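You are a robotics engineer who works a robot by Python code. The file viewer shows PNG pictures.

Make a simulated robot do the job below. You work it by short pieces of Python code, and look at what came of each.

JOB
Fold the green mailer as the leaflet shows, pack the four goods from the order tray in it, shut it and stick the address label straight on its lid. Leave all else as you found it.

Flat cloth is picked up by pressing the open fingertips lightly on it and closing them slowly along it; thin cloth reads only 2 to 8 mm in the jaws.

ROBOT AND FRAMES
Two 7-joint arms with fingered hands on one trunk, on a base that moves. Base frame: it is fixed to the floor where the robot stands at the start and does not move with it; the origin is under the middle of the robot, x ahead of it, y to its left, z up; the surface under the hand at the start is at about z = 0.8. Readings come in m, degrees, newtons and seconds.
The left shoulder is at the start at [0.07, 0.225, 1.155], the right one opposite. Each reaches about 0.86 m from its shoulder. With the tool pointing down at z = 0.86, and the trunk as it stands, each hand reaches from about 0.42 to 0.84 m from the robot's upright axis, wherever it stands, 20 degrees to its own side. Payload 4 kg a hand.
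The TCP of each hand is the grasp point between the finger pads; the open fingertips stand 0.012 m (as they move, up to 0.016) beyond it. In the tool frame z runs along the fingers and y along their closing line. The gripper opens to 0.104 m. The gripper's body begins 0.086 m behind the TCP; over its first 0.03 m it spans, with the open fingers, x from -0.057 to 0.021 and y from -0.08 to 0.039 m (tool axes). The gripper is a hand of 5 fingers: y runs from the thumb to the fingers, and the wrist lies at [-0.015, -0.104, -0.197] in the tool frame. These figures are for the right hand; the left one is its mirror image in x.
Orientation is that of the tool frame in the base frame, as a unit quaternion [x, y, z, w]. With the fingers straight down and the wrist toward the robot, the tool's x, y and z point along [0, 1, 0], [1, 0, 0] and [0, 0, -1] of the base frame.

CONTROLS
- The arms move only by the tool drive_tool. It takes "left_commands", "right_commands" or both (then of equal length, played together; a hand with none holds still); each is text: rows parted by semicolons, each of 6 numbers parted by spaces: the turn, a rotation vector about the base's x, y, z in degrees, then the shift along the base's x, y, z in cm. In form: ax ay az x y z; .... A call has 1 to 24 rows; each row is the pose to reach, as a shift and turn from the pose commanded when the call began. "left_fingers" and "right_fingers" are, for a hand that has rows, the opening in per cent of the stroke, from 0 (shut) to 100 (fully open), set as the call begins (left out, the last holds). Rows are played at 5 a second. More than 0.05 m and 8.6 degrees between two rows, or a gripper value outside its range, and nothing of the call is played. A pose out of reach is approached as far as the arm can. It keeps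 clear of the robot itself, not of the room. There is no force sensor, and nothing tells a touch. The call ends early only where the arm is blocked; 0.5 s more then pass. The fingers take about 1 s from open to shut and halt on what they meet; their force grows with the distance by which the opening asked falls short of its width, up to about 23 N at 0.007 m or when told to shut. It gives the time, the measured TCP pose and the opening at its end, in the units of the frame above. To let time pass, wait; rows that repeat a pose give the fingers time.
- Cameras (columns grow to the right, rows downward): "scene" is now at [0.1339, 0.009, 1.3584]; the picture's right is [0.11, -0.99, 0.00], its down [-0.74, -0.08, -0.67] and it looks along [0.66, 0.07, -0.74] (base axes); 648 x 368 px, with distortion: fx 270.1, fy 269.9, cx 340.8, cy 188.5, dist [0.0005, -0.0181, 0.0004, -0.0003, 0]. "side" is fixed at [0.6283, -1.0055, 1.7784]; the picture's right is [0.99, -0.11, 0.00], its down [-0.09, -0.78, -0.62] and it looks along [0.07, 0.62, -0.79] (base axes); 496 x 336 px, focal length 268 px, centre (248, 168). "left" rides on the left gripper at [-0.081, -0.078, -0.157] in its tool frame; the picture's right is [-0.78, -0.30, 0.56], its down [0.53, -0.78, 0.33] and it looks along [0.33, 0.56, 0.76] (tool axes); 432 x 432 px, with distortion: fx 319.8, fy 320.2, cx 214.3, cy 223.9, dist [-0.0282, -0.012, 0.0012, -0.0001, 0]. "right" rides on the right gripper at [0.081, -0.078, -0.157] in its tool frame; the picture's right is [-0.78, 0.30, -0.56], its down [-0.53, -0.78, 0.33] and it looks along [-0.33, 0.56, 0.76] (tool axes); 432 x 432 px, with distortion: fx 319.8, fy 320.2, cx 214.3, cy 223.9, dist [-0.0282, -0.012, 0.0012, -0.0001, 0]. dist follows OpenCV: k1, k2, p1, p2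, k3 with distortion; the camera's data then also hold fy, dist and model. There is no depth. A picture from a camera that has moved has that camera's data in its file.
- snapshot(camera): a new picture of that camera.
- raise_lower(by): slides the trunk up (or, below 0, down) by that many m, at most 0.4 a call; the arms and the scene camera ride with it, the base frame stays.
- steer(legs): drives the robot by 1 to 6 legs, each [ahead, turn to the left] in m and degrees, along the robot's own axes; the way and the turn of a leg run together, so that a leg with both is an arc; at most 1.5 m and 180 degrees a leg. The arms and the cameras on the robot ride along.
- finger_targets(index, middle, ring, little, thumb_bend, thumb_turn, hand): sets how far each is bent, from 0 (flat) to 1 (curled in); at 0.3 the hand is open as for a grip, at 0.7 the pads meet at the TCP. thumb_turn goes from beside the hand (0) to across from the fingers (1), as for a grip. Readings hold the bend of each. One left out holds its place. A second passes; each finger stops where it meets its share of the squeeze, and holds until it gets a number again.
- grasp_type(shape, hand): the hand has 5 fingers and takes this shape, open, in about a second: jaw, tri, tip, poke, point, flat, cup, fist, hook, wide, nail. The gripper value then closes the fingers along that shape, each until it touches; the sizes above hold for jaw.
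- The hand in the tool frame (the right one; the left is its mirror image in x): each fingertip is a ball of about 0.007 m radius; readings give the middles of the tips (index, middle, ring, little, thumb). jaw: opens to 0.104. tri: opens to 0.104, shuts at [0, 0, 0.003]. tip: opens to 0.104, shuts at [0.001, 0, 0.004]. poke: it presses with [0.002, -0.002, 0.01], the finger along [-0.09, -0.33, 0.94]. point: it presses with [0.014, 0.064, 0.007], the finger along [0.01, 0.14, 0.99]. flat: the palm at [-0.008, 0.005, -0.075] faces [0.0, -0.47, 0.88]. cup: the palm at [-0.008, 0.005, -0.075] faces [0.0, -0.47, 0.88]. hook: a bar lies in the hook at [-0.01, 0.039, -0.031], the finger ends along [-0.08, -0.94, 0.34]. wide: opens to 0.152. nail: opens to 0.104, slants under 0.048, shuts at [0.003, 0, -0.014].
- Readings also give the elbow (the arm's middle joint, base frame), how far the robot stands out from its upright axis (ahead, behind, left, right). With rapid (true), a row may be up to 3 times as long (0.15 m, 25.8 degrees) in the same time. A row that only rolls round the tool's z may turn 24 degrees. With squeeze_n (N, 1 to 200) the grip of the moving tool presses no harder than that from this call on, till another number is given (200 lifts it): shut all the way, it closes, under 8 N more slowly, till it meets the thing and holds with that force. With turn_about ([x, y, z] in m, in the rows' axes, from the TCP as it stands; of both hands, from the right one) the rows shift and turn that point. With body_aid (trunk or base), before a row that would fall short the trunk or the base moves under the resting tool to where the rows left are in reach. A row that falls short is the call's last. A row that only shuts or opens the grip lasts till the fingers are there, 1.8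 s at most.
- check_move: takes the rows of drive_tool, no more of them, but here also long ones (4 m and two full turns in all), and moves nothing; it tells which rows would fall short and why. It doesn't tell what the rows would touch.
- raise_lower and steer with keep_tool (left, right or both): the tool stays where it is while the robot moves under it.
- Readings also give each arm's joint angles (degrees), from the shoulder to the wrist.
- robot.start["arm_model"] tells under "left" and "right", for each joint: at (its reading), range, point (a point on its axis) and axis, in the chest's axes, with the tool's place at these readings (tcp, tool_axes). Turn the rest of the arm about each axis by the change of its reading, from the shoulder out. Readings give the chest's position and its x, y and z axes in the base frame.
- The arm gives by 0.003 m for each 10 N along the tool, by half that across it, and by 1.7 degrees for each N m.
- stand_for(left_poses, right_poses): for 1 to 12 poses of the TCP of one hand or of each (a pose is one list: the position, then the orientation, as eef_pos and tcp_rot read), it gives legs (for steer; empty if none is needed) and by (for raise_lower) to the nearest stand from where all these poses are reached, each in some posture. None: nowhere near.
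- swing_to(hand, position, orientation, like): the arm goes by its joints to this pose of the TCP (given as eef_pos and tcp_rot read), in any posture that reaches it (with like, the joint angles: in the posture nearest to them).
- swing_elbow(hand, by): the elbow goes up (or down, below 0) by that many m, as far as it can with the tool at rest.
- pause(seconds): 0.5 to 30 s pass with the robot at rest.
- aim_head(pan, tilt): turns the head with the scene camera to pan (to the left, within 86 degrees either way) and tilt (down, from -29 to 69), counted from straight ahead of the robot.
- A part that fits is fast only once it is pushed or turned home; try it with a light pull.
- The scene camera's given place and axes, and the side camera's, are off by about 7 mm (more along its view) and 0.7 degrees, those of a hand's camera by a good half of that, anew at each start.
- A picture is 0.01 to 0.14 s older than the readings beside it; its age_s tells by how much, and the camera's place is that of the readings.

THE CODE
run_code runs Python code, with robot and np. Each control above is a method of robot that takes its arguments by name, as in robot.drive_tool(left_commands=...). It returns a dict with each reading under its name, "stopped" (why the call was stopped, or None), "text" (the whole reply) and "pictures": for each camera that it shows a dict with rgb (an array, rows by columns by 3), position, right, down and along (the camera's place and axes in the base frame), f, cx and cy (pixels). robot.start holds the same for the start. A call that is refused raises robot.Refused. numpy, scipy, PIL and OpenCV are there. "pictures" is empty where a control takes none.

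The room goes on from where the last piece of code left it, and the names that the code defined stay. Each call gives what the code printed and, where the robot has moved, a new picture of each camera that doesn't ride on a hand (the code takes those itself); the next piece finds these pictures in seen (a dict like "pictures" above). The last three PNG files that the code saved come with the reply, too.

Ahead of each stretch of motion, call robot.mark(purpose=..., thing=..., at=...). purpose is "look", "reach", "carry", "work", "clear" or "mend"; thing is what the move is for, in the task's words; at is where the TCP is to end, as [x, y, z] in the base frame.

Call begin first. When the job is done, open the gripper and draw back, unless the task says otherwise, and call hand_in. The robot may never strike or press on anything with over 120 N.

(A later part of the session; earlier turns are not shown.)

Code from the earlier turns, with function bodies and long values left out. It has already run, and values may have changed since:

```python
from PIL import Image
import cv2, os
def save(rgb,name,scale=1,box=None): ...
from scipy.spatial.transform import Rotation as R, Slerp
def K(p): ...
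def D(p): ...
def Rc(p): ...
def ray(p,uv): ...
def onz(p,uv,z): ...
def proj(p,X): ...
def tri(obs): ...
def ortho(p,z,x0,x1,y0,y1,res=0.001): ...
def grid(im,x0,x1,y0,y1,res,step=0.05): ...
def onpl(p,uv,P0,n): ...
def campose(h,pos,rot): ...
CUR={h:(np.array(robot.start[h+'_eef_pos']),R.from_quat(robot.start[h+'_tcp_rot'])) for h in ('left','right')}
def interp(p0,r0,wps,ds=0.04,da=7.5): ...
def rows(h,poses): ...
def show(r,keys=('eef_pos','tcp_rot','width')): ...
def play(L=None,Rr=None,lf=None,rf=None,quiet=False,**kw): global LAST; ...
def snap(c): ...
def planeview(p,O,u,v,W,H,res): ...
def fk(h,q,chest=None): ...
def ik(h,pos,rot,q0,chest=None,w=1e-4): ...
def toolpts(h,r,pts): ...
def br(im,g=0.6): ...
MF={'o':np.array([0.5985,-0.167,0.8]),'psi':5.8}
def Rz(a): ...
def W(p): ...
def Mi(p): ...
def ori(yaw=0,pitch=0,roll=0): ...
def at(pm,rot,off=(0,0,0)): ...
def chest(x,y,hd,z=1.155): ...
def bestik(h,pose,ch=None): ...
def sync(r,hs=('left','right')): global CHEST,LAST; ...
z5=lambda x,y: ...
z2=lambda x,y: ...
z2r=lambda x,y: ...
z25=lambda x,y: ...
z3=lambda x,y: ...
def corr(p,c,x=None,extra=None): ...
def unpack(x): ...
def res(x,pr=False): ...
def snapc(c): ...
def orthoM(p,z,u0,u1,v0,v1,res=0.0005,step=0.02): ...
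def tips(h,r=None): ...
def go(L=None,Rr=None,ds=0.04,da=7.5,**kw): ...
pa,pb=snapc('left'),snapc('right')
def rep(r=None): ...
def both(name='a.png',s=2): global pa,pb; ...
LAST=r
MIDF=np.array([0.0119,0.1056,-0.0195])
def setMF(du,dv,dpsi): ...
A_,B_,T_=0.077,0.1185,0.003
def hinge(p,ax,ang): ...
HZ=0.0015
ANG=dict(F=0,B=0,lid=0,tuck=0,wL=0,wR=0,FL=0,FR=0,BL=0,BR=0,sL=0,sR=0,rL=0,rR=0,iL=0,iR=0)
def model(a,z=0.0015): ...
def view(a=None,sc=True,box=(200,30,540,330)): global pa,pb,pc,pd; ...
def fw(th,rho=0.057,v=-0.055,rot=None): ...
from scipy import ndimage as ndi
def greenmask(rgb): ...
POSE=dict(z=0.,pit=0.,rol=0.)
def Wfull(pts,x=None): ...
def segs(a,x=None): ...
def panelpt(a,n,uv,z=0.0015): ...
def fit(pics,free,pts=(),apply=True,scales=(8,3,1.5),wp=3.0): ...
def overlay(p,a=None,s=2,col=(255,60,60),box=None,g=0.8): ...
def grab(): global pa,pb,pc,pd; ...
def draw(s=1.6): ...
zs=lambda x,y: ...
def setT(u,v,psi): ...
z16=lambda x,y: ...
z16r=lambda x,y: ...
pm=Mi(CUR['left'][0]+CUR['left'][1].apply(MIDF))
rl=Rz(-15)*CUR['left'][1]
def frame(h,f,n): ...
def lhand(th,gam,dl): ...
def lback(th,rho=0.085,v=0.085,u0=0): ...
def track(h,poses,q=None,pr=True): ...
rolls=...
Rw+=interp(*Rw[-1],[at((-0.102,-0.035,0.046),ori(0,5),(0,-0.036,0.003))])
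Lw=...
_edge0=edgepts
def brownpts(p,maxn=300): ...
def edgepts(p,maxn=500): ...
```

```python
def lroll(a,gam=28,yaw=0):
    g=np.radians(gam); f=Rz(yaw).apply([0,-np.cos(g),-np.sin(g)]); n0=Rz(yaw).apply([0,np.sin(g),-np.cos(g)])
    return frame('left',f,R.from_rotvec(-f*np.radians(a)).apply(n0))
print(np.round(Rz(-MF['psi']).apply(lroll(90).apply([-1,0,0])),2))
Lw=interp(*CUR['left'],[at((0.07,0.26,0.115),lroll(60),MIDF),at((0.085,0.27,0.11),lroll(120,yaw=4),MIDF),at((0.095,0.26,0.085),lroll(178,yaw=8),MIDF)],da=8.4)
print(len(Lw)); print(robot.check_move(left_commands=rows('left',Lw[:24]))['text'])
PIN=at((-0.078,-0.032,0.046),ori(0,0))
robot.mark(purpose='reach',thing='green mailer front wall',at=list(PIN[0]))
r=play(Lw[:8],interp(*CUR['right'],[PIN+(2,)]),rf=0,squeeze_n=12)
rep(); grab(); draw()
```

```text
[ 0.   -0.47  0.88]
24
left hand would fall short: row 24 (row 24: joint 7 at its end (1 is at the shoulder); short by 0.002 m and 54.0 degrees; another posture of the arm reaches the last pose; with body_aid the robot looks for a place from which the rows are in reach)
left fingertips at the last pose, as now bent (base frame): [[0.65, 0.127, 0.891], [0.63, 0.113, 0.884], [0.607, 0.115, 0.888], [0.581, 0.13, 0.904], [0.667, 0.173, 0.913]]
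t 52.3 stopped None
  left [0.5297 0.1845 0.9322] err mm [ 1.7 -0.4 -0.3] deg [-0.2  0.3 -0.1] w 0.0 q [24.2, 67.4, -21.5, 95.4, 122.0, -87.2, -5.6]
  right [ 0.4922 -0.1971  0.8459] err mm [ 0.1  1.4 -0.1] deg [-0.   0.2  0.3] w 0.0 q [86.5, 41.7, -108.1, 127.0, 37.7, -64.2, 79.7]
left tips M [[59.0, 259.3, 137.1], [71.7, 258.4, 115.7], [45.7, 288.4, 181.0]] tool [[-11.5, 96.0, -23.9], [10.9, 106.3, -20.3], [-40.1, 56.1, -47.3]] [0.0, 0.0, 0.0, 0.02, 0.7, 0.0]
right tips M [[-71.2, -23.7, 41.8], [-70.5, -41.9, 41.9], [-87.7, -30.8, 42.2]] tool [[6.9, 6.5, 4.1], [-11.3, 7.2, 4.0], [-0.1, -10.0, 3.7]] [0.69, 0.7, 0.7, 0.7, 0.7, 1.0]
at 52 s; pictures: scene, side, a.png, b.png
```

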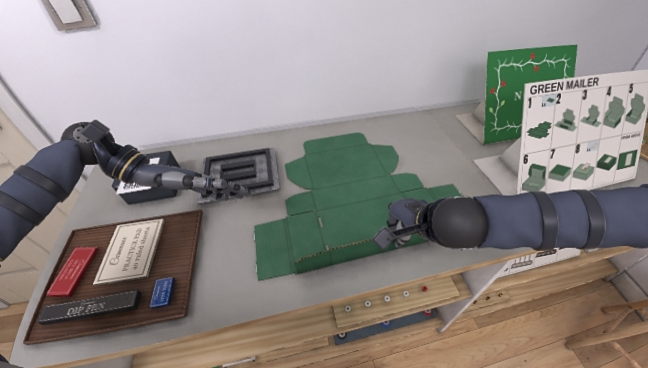

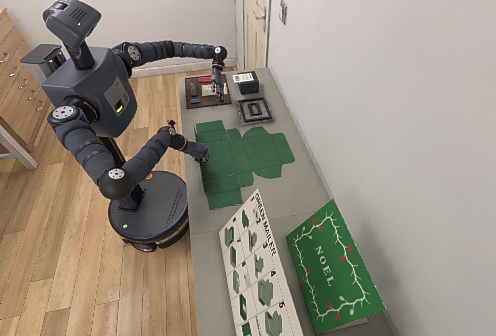

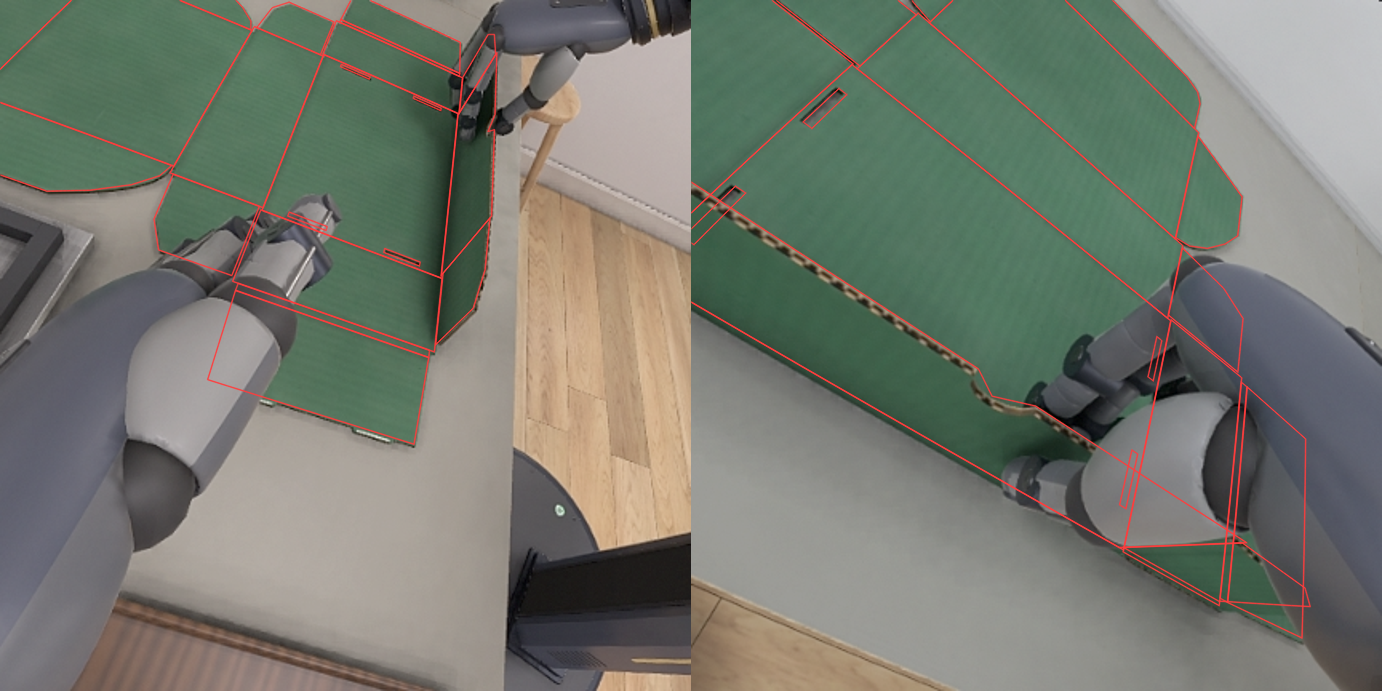

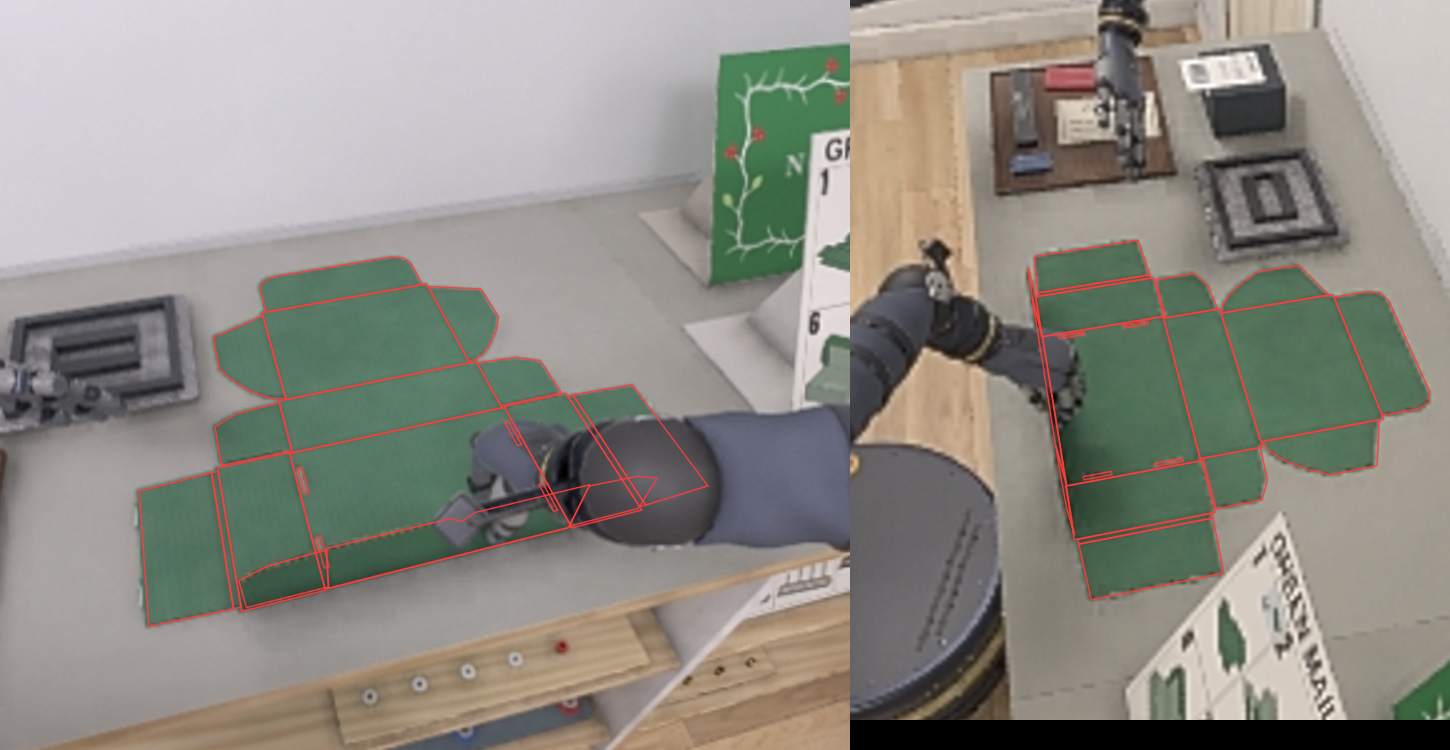

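```python
LIFT=at((-0.125,-0.032,0.155),ori(0,-8))
Rw=interp(*CUR['right'],[at((-0.08,-0.032,0.07),ori(0,-2))+(3,),LIFT+(9,)])
c=robot.check_move(left_commands=rows('left',Lw[8:]),right_commands=rows('right',Rw+[Rw[-1]]*4)); print(c['text'])
if 'fall short' not in c['text']:
    robot.mark(purpose='work',thing='green mailer (lift its front to get under the back wall)',at=list(LIFT[0]))
    r=play(Lw[8:],Rw)
    rep(); grab()
    save(np.hstack([br(Image.fromarray(pa['rgb']).resize((700,700)),0.8),br(Image.fromarray(pb['rgb']).resize((700,700)),0.8)]),'a.png')
    save(pd['rgb'],'b.png',5,(150,60,320,240))
```

```text
every row is in reach
left fingertips at the last pose, as now bent (base frame): [[0.65, 0.127, 0.891], [0.63, 0.113, 0.884], [0.607, 0.115, 0.888], [0.581, 0.13, 0.904], [0.667, 0.173, 0.913]]
right fingertips at the last pose, as now bent (base frame): [[0.45, -0.196, 0.95], [0.452, -0.213, 0.95], [0.454, -0.23, 0.953], [0.457, -0.245, 0.966], [0.436, -0.204, 0.953]]
t 56.8 stopped None
  left [0.627  0.154  0.9842] err mm [ 0.2  0.1 -0.6] deg [-0.1  0.   0.1] w 0.0 q [-7.4, 58.9, 2.0, 100.3, 143.6, -53.8, 90.9]
  right [ 0.4458 -0.2026  0.9548] err mm [ 0.4  1.6 -0.2] deg [-0.2  0.2  0.2] w 0.0 q [102.7, 45.0, -99.9, 134.1, 68.2, -73.1, 72.4]
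left tips M [[117.1, 271.6, 90.9], [96.1, 260.3, 83.5], [139.7, 316.0, 112.7]] tool [[-11.5, 96.0, -23.9], [10.9, 106.3, -20.3], [-40.1, 56.1, -47.3]] [0.0, 0.0, 0.0, 0.02, 0.7, 0.0]
right tips M [[-118.0, -24.5, 150.1], [-118.1, -41.4, 150.7], [-132.3, -30.1, 152.9]] tool [[5.9, 7.0, 3.7], [-11.0, 6.8, 3.2], [0.4, -7.5, 3.0]] [0.7, 0.71, 0.71, 0.72, 0.71, 1.0]
at 57 s; pictures: scene, side, a.png, b.png
```

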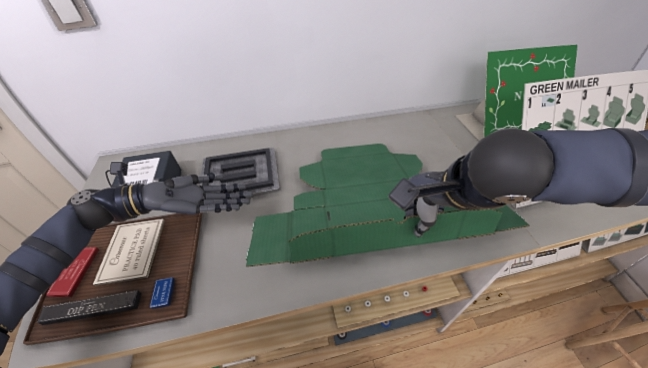

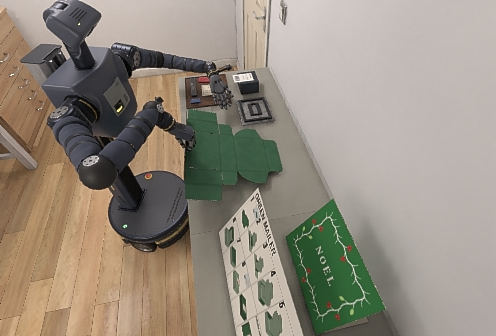

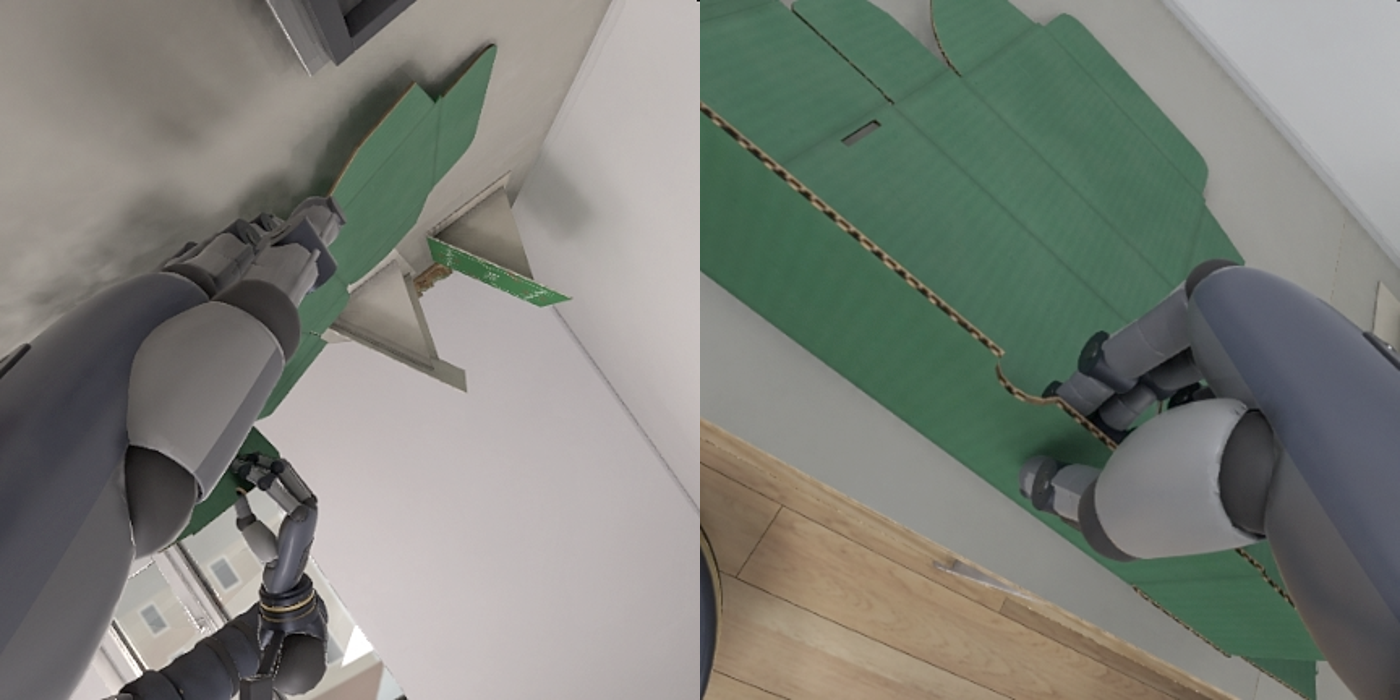

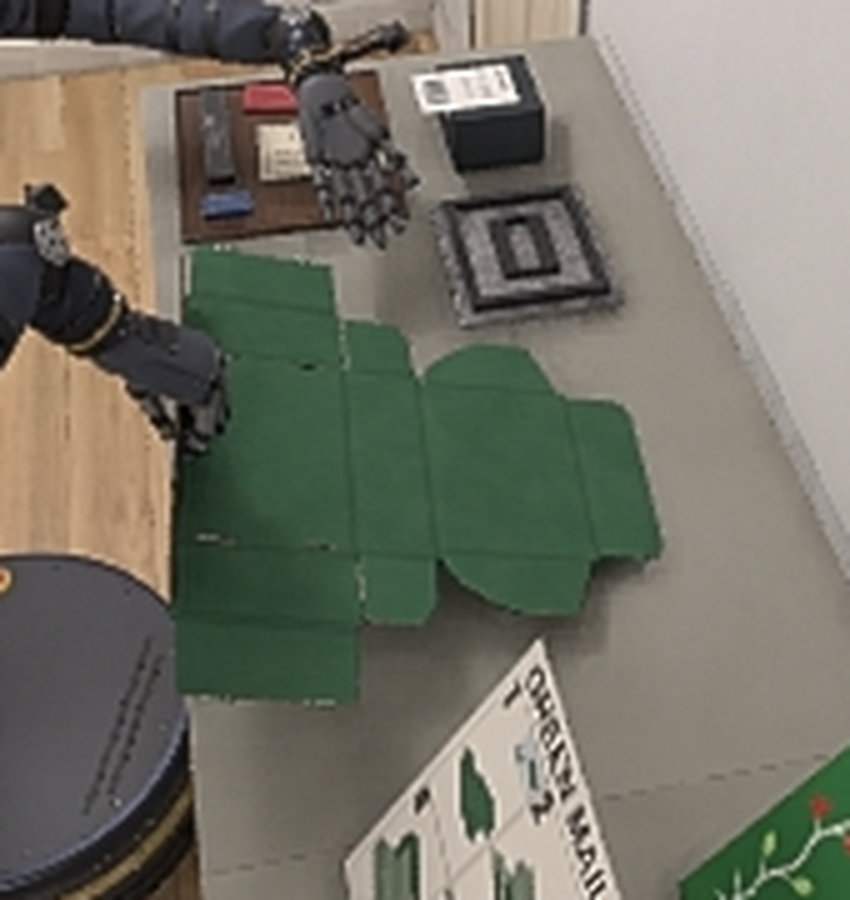

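```python
zd=lambda x,y:(x/5+150-0.5,y/5+60-0.5)
MF0=dict(MF)
setMF(-0.06,0,0); POSE.update(z=90,pit=14,rol=0)
pts=[(pd,'iL',(.0705,.2695),zd(331,266)),(pd,'iL',(-.0705,.2695),zd(191,250)),(pd,'iR',(.0705,-.2695),zd(358,703)),(pd,'iR',(-.0705,-.2695),zd(178,693)),(pd,'wL',(.271,.1715),zd(528,348)),(pd,'wR',(.271,-.1715),zd(584,611)),
(pc,'iL',(-.0705,.2695),(247,265)),(pc,'iL',(.0705,.2695),(255,217)),(pc,'wL',(.271,.1715),(300,167)),(pc,'wR',(.271,-.1715),(414,154)),(pa,'wL',(.271,.1715),(415/1.62,83/1.62))]
fit([pa,pb,pc,pd],['u','v','psi','z','pit','rol','F','B','lid','sL','sR'],pts); draw()
for n in('B','BL','wL','iL','F'): print(n,np.round(Mi(Wfull(model(ANG)[n])),3).tolist())
print(tips('left'),tips('right'))
```

```text
{'u': 2.9, 'v': -6.8, 'psi': -6.4, 'z': 86.3, 'pit': 16.7, 'rol': -0.5, 'F': 85.7, 'B': 3.6, 'lid': 1.0, 'sL': 2.5, 'sR': 1.6}
box in table frame [-85.7  -1.7] -5.0
B [[0.074, -0.115, 0.067], [0.146, -0.115, 0.05], [0.145, 0.116, 0.048], [0.074, 0.116, 0.065]]
BL [[0.077, 0.116, 0.064], [0.077, 0.188, 0.063], [0.127, 0.188, 0.052], [0.14, 0.163, 0.049], [0.143, 0.116, 0.049]]
wL [[0.147, 0.108, 0.048], [0.151, 0.122, 0.047], [0.164, 0.14, 0.044], [0.186, 0.158, 0.039], [0.209, 0.172, 0.034], [0.263, 0.172, 0.022], [0.286, 0.108, 0.018]]
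iL [[-0.07, 0.198, 0.111], [-0.066, 0.269, 0.112], [0.069, 0.269, 0.072], [0.072, 0.198, 0.068]]
F [[-0.073, -0.115, 0.111], [-0.057, -0.115, 0.182], [-0.058, -0.01, 0.181], [-0.06, 0.001, 0.171], [-0.058, 0.012, 0.181], [-0.058, 0.116, 0.18], [-0.074, 0.116, 0.109]]
[[0.1419 0.2961 0.0909]
 [0.1223 0.2826 0.0835]
 [0.0985 0.2847 0.0879]
 [0.0724 0.3002 0.103 ]
 [0.1594 0.3428 0.1127]] [[-0.0586 -0.0244  0.1501]
 [-0.0568 -0.0412  0.1507]
 [-0.0572 -0.0585  0.1536]
 [-0.0541 -0.0719  0.1675]
 [-0.0721 -0.0315  0.1529]]
at 57 s; pictures: a.png, b.png
```

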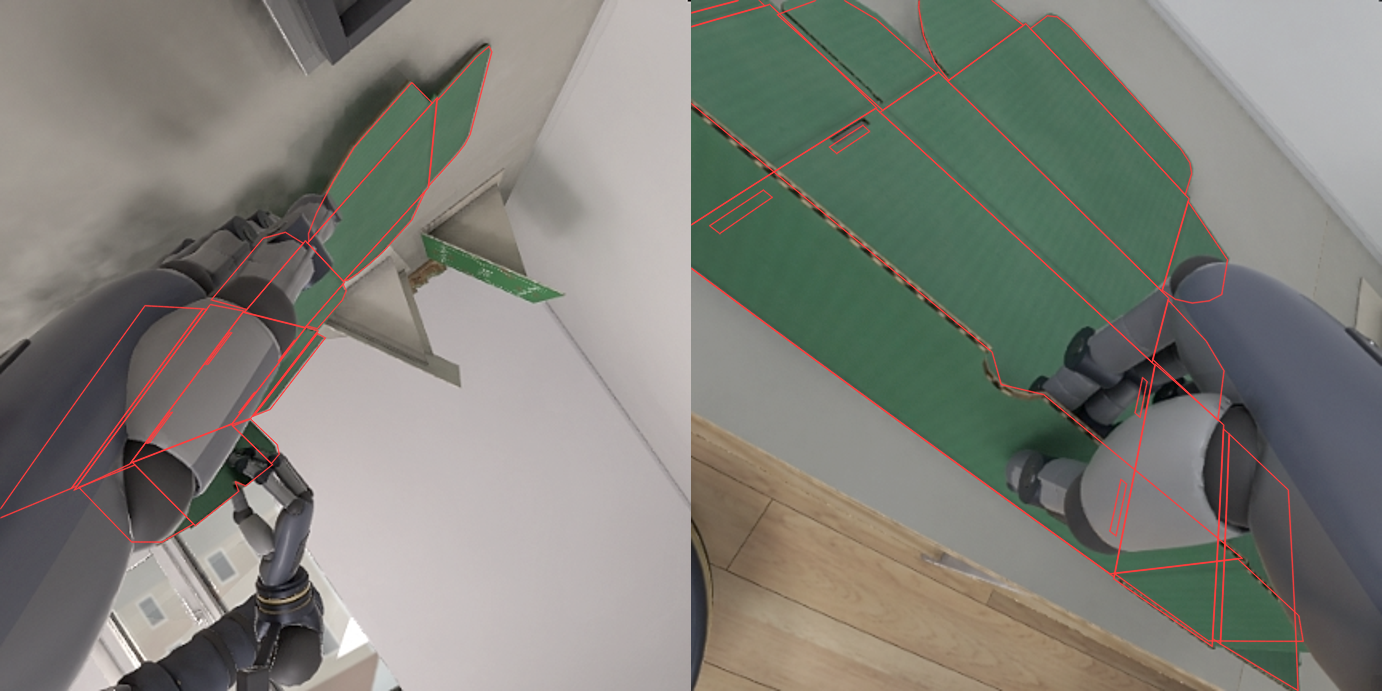

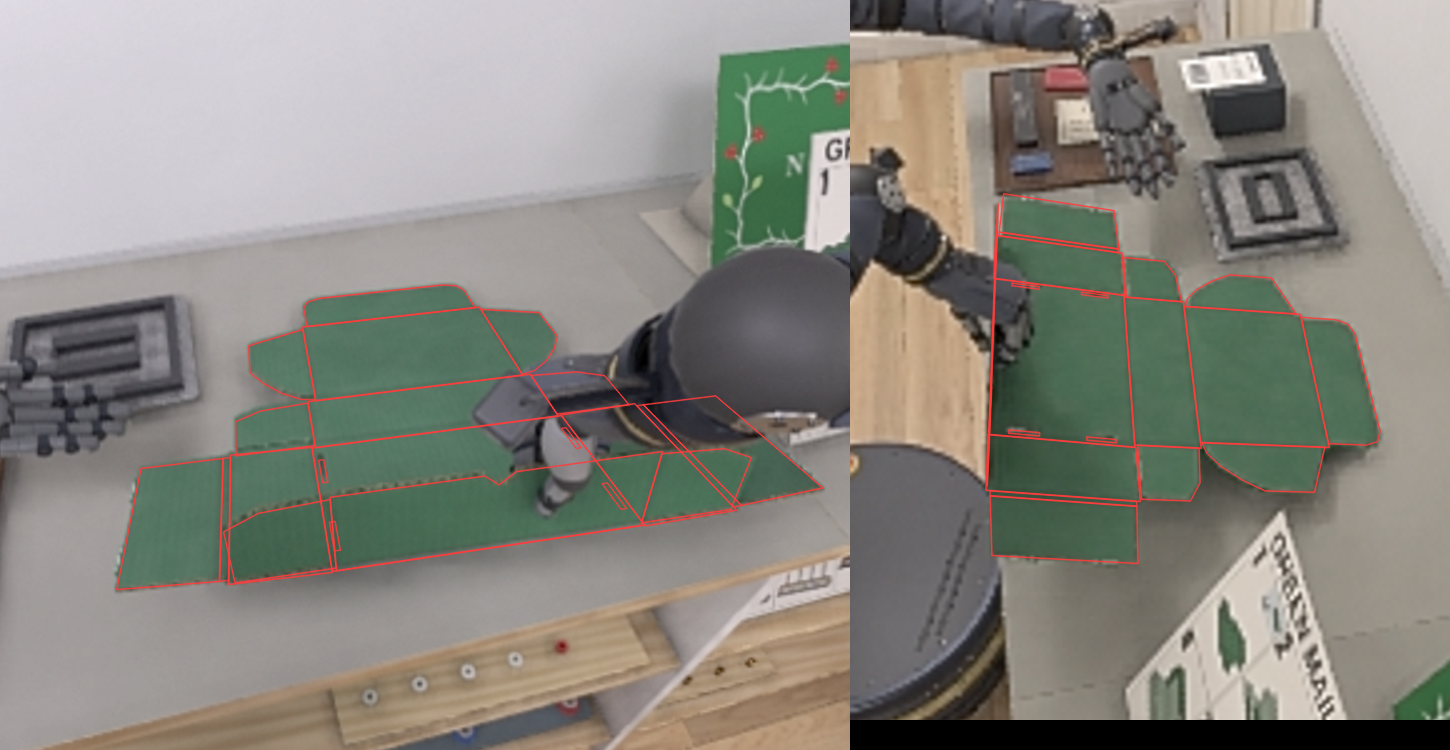

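```python
r=robot.finger_targets(index=0.27,middle=0.27,ring=0.27,little=0.27,hand='left'); LAST=r
print(r['left_fingertips'],r['left_bend'])
MID27=np.array(r['left_fingertips'][1])
def lpose(th,gam,dl,rho=0.06,v=0.075):
    rot,er,en=lhand(th,gam,dl)
    return at(np.array([A_,v,HZ])+rho*er-0.0085*en,rot,MID27)
rot0=lhand(0,39,4)[0]
E1=at((0.132,0.225,0.04),rot0,MID27); E2=at((0.132,0.19,0.03),rot0,MID27); E3=at((0.132,0.085,0.032),rot0,MID27)
track('left',[E1,E2,E3]+[lpose(*a) for a in ((35,35,8),(50,30,13),(70,22,20),(90,18,20),(115,15,18),(135,15,15))])
Lw=interp(*CUR['left'],[E1,E2+(2,),E3+(5,)],ds=0.03)
print(robot.check_move(left_commands=rows('left',Lw))['text'])
```

```text
[[-0.0086, 0.082, -0.01], [0.0105, 0.0825, -0.0021], [0.0289, 0.0762, -0.0061], [0.0492, 0.066, -0.0246], [-0.0401, 0.0561, -0.0473]] [0.12, 0.16, 0.18, 0.16, 0.73, 0.06]
[ 22  48 -21  80 125 -73  94] e0.000 elbow [-0.15  0.57  0.16] wrist [0.145 0.475 0.142]
[ 24  45 -24  81 122 -70  96] e0.000 elbow [-0.14  0.56  0.14] wrist [0.145 0.44  0.132]
[ 30  35 -31  82 114 -62 103] e0.000 elbow [-0.12  0.5   0.13] wrist [0.145 0.335 0.134]
[ 22  33 -27  89 109 -57  70] e0.000 elbow [-0.15  0.5   0.1 ] wrist [0.108 0.33  0.116]
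[ 22  33 -26  89 109 -61  55] e0.000 elbow [-0.15  0.5   0.1 ] wrist [0.11  0.332 0.123]
[ 24  35 -26  92 106 -66  41] e0.000 elbow [-0.14  0.51  0.11] wrist [0.113 0.329 0.146]
[ 19  36 -25  99 102 -62  26] e0.000 elbow [-0.16  0.52  0.11] wrist [0.08 0.33 0.15]
[ 10  37 -23 107  96 -55   5] e0.000 elbow [-0.2   0.54  0.1 ] wrist [0.034 0.333 0.135]
[  2  35 -20 109  95 -49 -20] e0.000 elbow [-0.24  0.54  0.08] wrist [0.    0.337 0.103]
every row is in reach
left fingertips at the last pose, as now bent (base frame): [[0.661, -0.078, 0.83], [0.642, -0.086, 0.832], [0.624, -0.079, 0.837], [0.605, -0.055, 0.839], [0.696, -0.036, 0.84]]
at 58 s; pictures: scene, side
```

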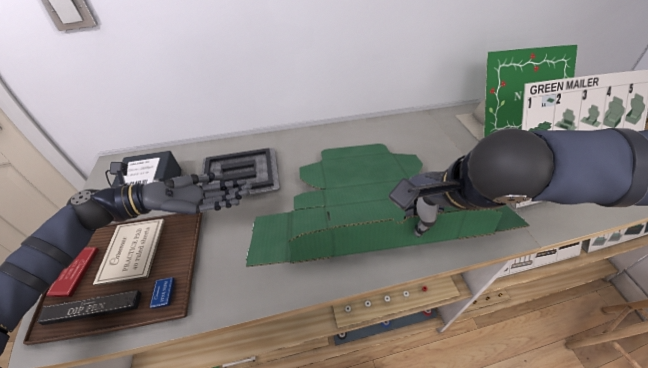

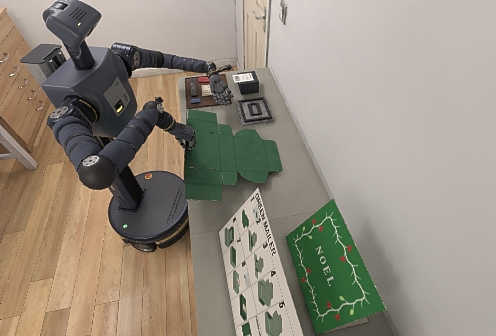

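```python
MID27=np.array([0.011,0.064,0.003])
E1=at((0.132,0.215,0.034),rot0,MID27)
robot.mark(purpose='reach',thing='green mailer back wall',at=list(at((0.132,0.085,0.032),rot0,MID27)[0]))
r=go([E1+(4,)])
print(r['left_fingertips'],r['left_bend'],r['left_elbow']); print(tips('left')); grab(); draw()
```

```text
t 59.5 stopped None
  left [0.6513 0.0678 0.8929] err mm [-0.8 -3.3  0.5] deg [-0.1  0.   0.1] w 0.0434 q [23.2, 48.0, -26.0, 79.6, 126.9, -70.0, 92.2]
  right [ 0.4455 -0.2022  0.9551] err mm [0.1 2.  0.1] deg [-0.2  0.2  0.2] w 0.0008 q [102.7, 45.0, -99.9, 134.1, 68.2, -73.1, 72.4]
[[-0.0068, 0.0619, 0.001], [0.0116, 0.0635, 0.0029], [0.0285, 0.0644, -0.0011], [0.0477, 0.0579, -0.02], [-0.0401, 0.0561, -0.0473]] [0.28, 0.27, 0.27, 0.27, 0.34, 0.18] [0.3613, 0.3948, 0.947]
[[0.1491 0.2131 0.0358]
 [0.1306 0.2119 0.035 ]
 [0.114  0.2165 0.0327]
 [0.0962 0.2377 0.0317]
 [0.1855 0.2577 0.0233]]
at 60 s; pictures: scene, side, a.png, b.png
```

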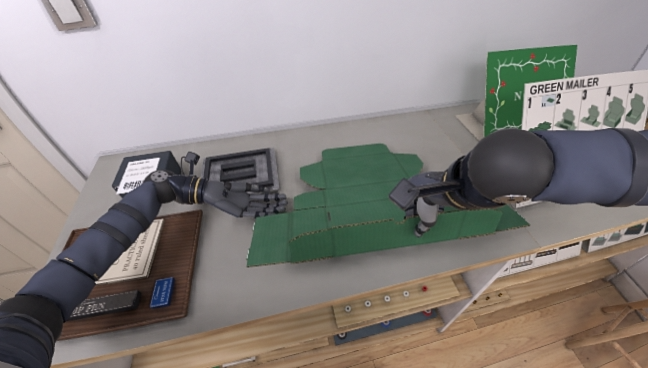

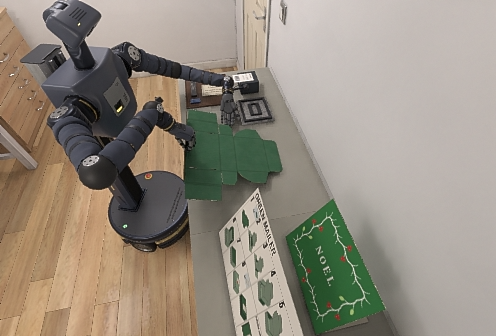

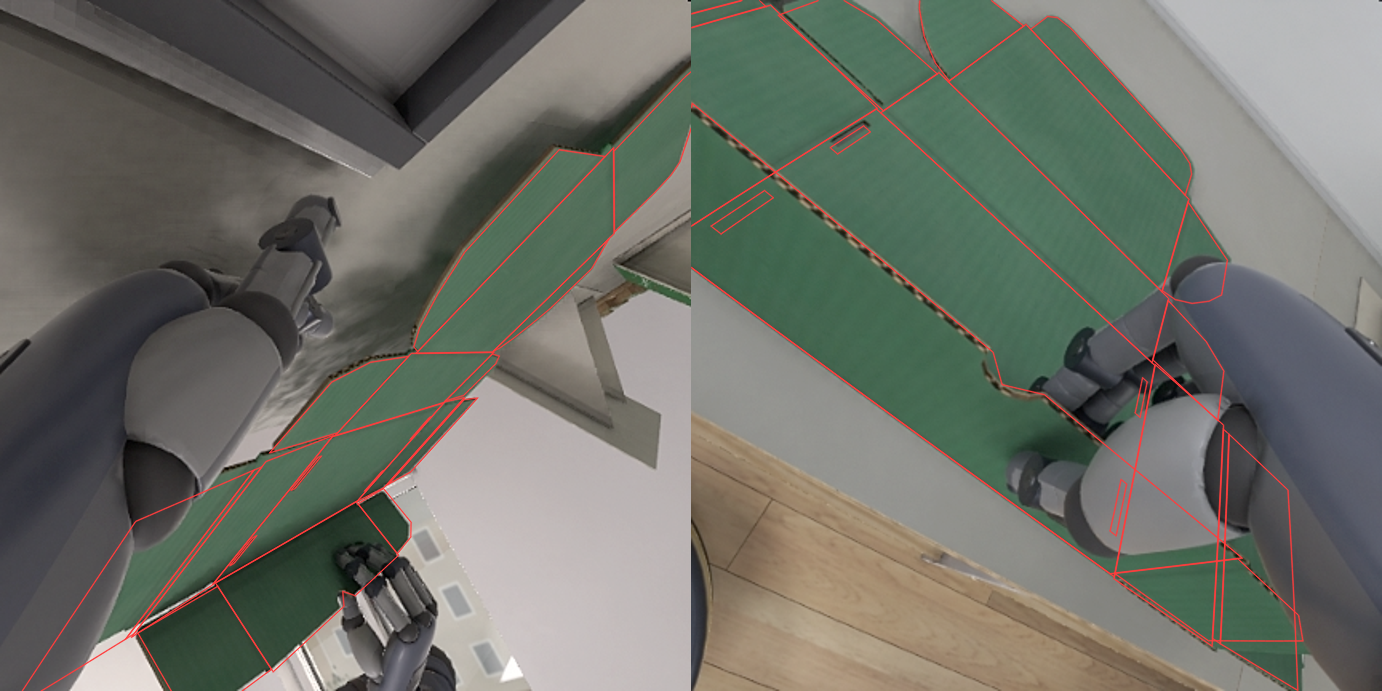

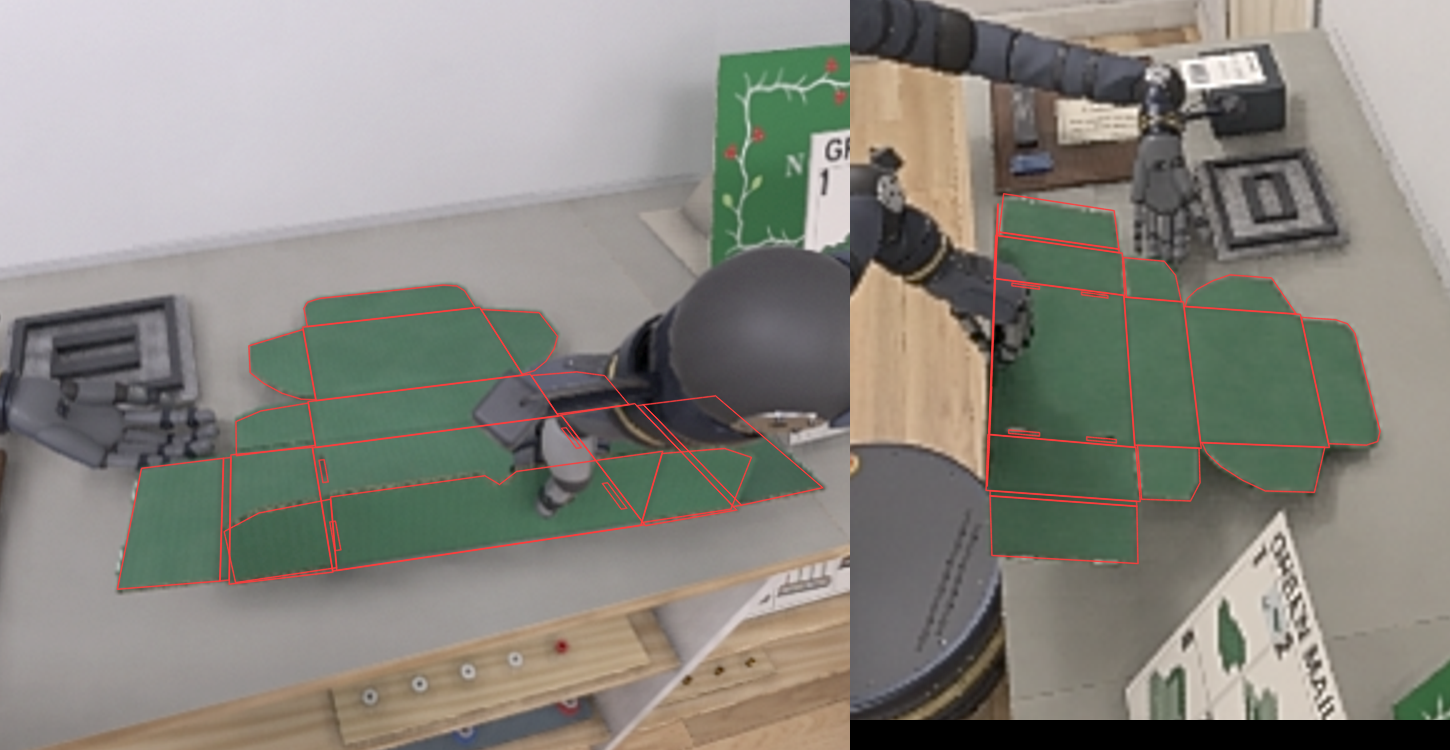

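```python
MID27=np.array([0.0116,0.0635,0.0029])
r=go([at((0.135,0.19,0.033),rot0,MID27)+(1,),at((0.135,0.078,0.034),rot0,MID27)+(5,)],quiet=True)
pr=Mi(CUR['right'][0]); print(pr)
rr_=Rz(MF['psi'])*R.from_euler('y',-5,degrees=True)*Rz(-MF['psi'])*CUR['right'][1]
robot.mark(purpose='work',thing='green mailer back wall',at=list(W((-0.074,pr[1],0.049))))
r=go(None,[(W((-0.072,pr[1],0.07)),rr_,5),(W((-0.074,pr[1],0.049)),rr_,3)])
POSE.update(z=15,pit=-8,rol=0); ANG.update(B=0,lid=0,sL=0,sR=0,F=88)
grab(); fit([pa,pb,pc,pd],['u','v','psi','z','pit','rol','F','B','lid','sL','sR']); draw(); rep()
```

```text
[-0.0647 -0.0326  0.155 ]
t 63.3 stopped None
  left [ 0.6599 -0.0672  0.8924] err mm [ 2.8 -1.   0.4] deg [-0.1 -0.   0.2] w 0.0439 q [32.0, 34.8, -35.5, 79.9, 115.8, -59.0, 101.2]
  right [ 0.4381 -0.203   0.8476] err mm [ 2.   1.3 -1.4] deg [-0.1  0.1 -0.2] w 0.0006 q [88.0, 44.8, -110.9, 136.0, 37.6, -69.0, 83.4]
{'u': 12.8, 'v': 0.4, 'psi': -4.6, 'z': 18.7, 'pit': -9.9, 'rol': -2.3, 'F': 92.3, 'B': -11.5, 'lid': 13.5, 'sL': 5.9, 'sR': -4.8}
box in table frame [-72.8  -2.4] -9.7
left tips M [[136.6, 88.4, 35.4], [118.8, 86.1, 35.0], [169.5, 136.4, 22.8]] tool [[-6.5, 62.0, 1.5], [11.3, 63.1, 3.3], [-40.1, 56.1, -47.3]] [0.29, 0.28, 0.27, 0.27, 0.34, 0.18]
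right tips M [[-77.5, -32.6, 43.2], [-76.4, -48.3, 45.0], [-90.5, -40.1, 44.6]] tool [[5.0, 5.7, 4.0], [-10.6, 3.8, 2.5], [0.1, -8.5, 3.5]] [0.7, 0.71, 0.72, 0.72, 0.7, 1.0]
at 63 s; pictures: scene, side, a.png, b.png
```

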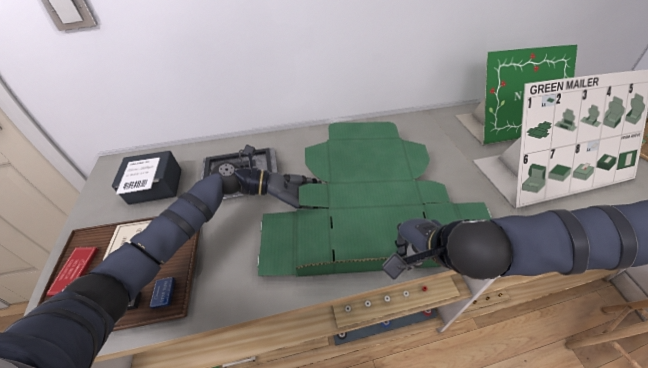

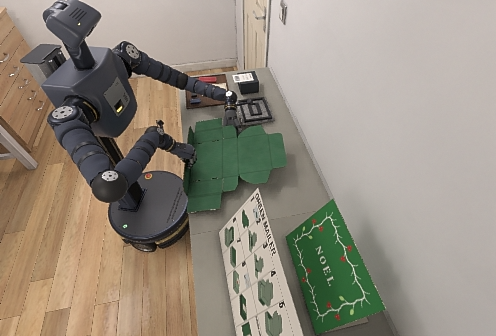

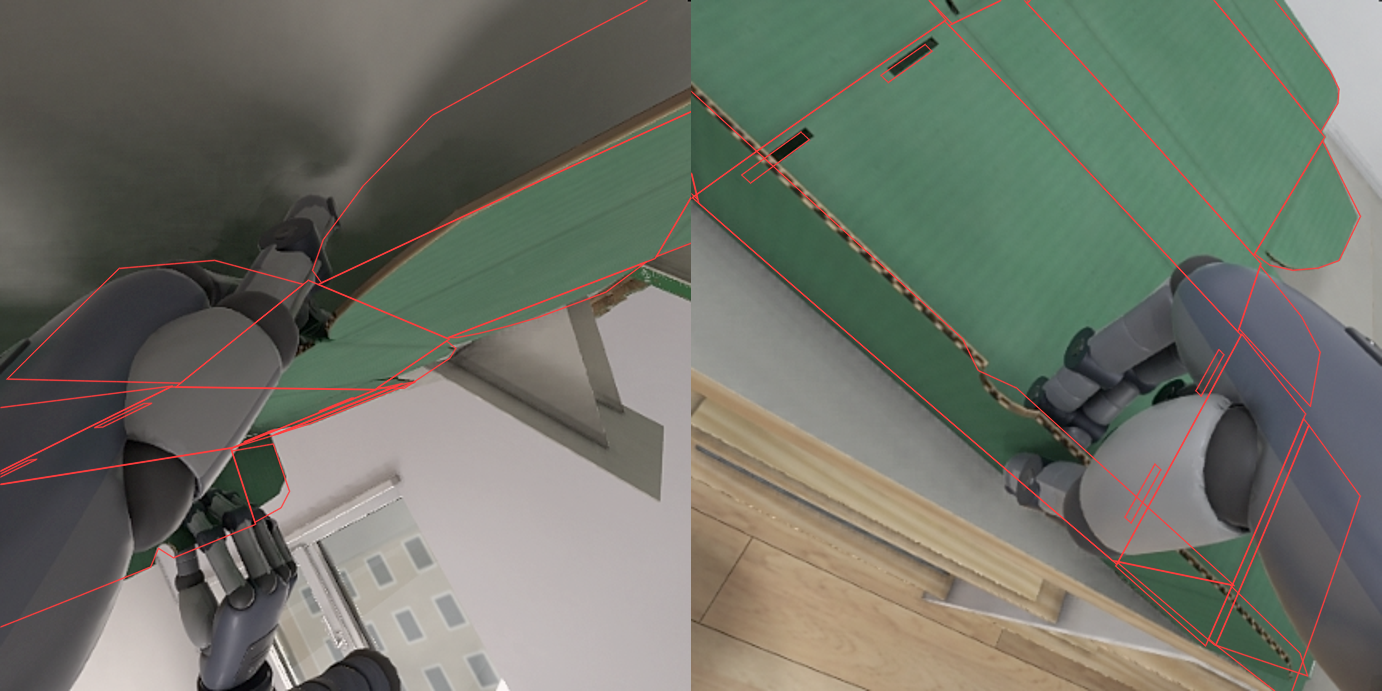

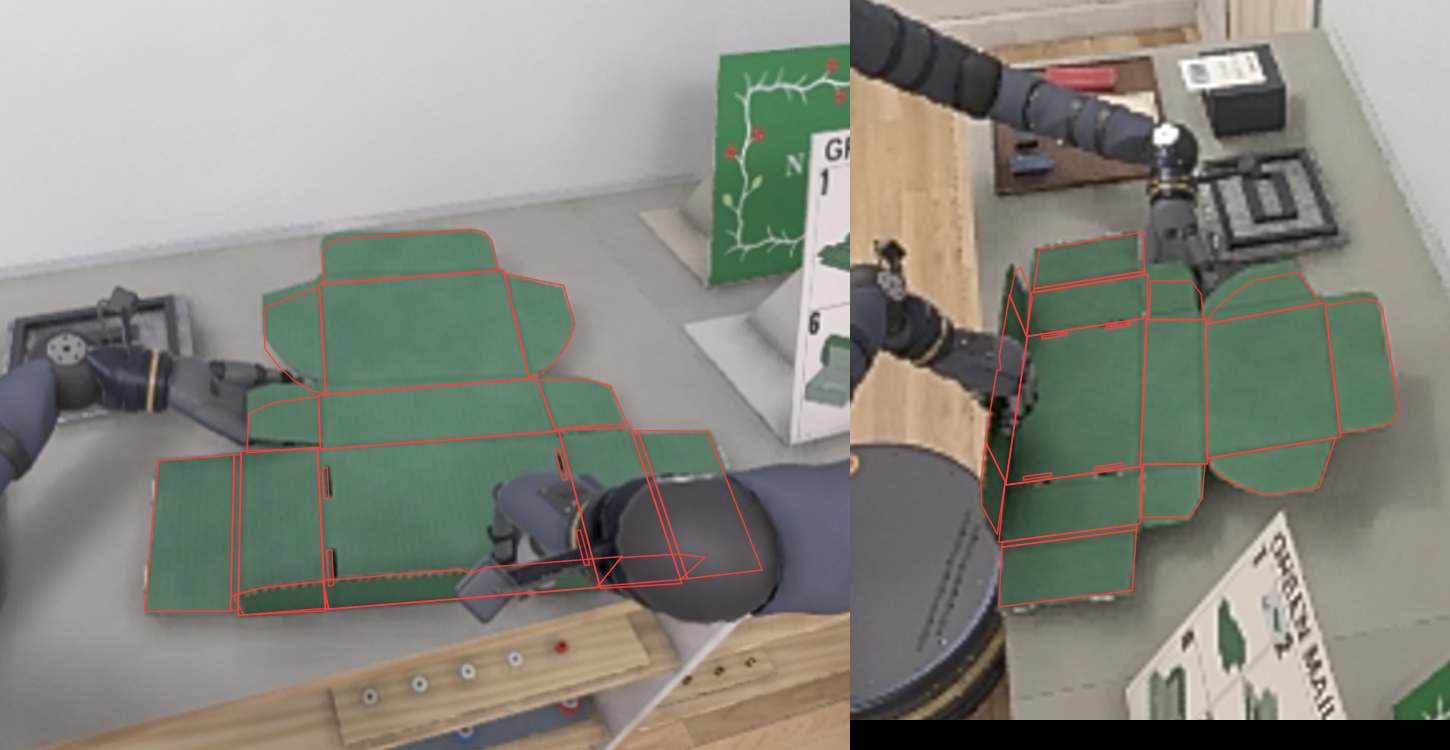

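```python
rh=ori(0,-2)
HOLD=at((-0.0555,-0.005,0.0112),rh)
robot.mark(purpose='work',thing='green mailer base (hold down)',at=list(HOLD[0]))
r=go(None,[at((-0.074,-0.035,0.05),rh)+(2,),at((-0.06,-0.008,0.04),rh)+(2,),at((-0.0555,-0.005,0.02),rh)+(2,),HOLD+(2,)],rf=55)
POSE.update(z=0,pit=0,rol=0); ANG.update(B=42,lid=-3,sL=0,sR=0,F=88,BL=10)
grab(); fit([pa,pb,pc,pd],['u','v','psi','F','B','lid','BL']); draw(); rep()
```

```text
t 65.5 stopped None
  left [ 0.6582 -0.0669  0.8897] err mm [ 1.1 -0.7 -2.3] deg [ 0.2 -1.  -0. ] w 0.0435 q [31.8, 34.7, -35.4, 79.5, 115.5, -59.1, 100.1]
  right [ 0.4703 -0.1691  0.8232] err mm [ 3.4  2.3 12. ] deg [ 0.2 -2.  -0.2] w 0.0543 q [80.5, 33.7, -108.1, 128.6, 31.1, -78.6, 96.8]
{'u': 17.5, 'v': -7.4, 'psi': -0.1, 'F': 70.7, 'B': 73.6, 'lid': -67.2, 'BL': -8.2}
box in table frame [-56.9 -12.6] -9.8
left tips M [[119.1, 97.4, 31.7], [100.5, 93.6, 30.1], [151.3, 144.4, 20.9]] tool [[-7.5, 62.6, 0.3], [11.1, 65.0, 3.1], [-40.1, 56.1, -47.3]] [0.27, 0.27, 0.26, 0.24, 0.34, 0.18]
right tips M [[-38.4, 10.0, 20.4], [-35.9, -5.9, 19.9], [-106.1, 5.8, 20.6]] tool [[5.1, 31.3, 2.8], [-10.8, 33.8, 3.2], [0.9, -36.4, 2.6]] [0.52, 0.5, 0.48, 0.48, 0.48, 1.0]
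at 65 s; pictures: scene, side, a.png, b.png
```

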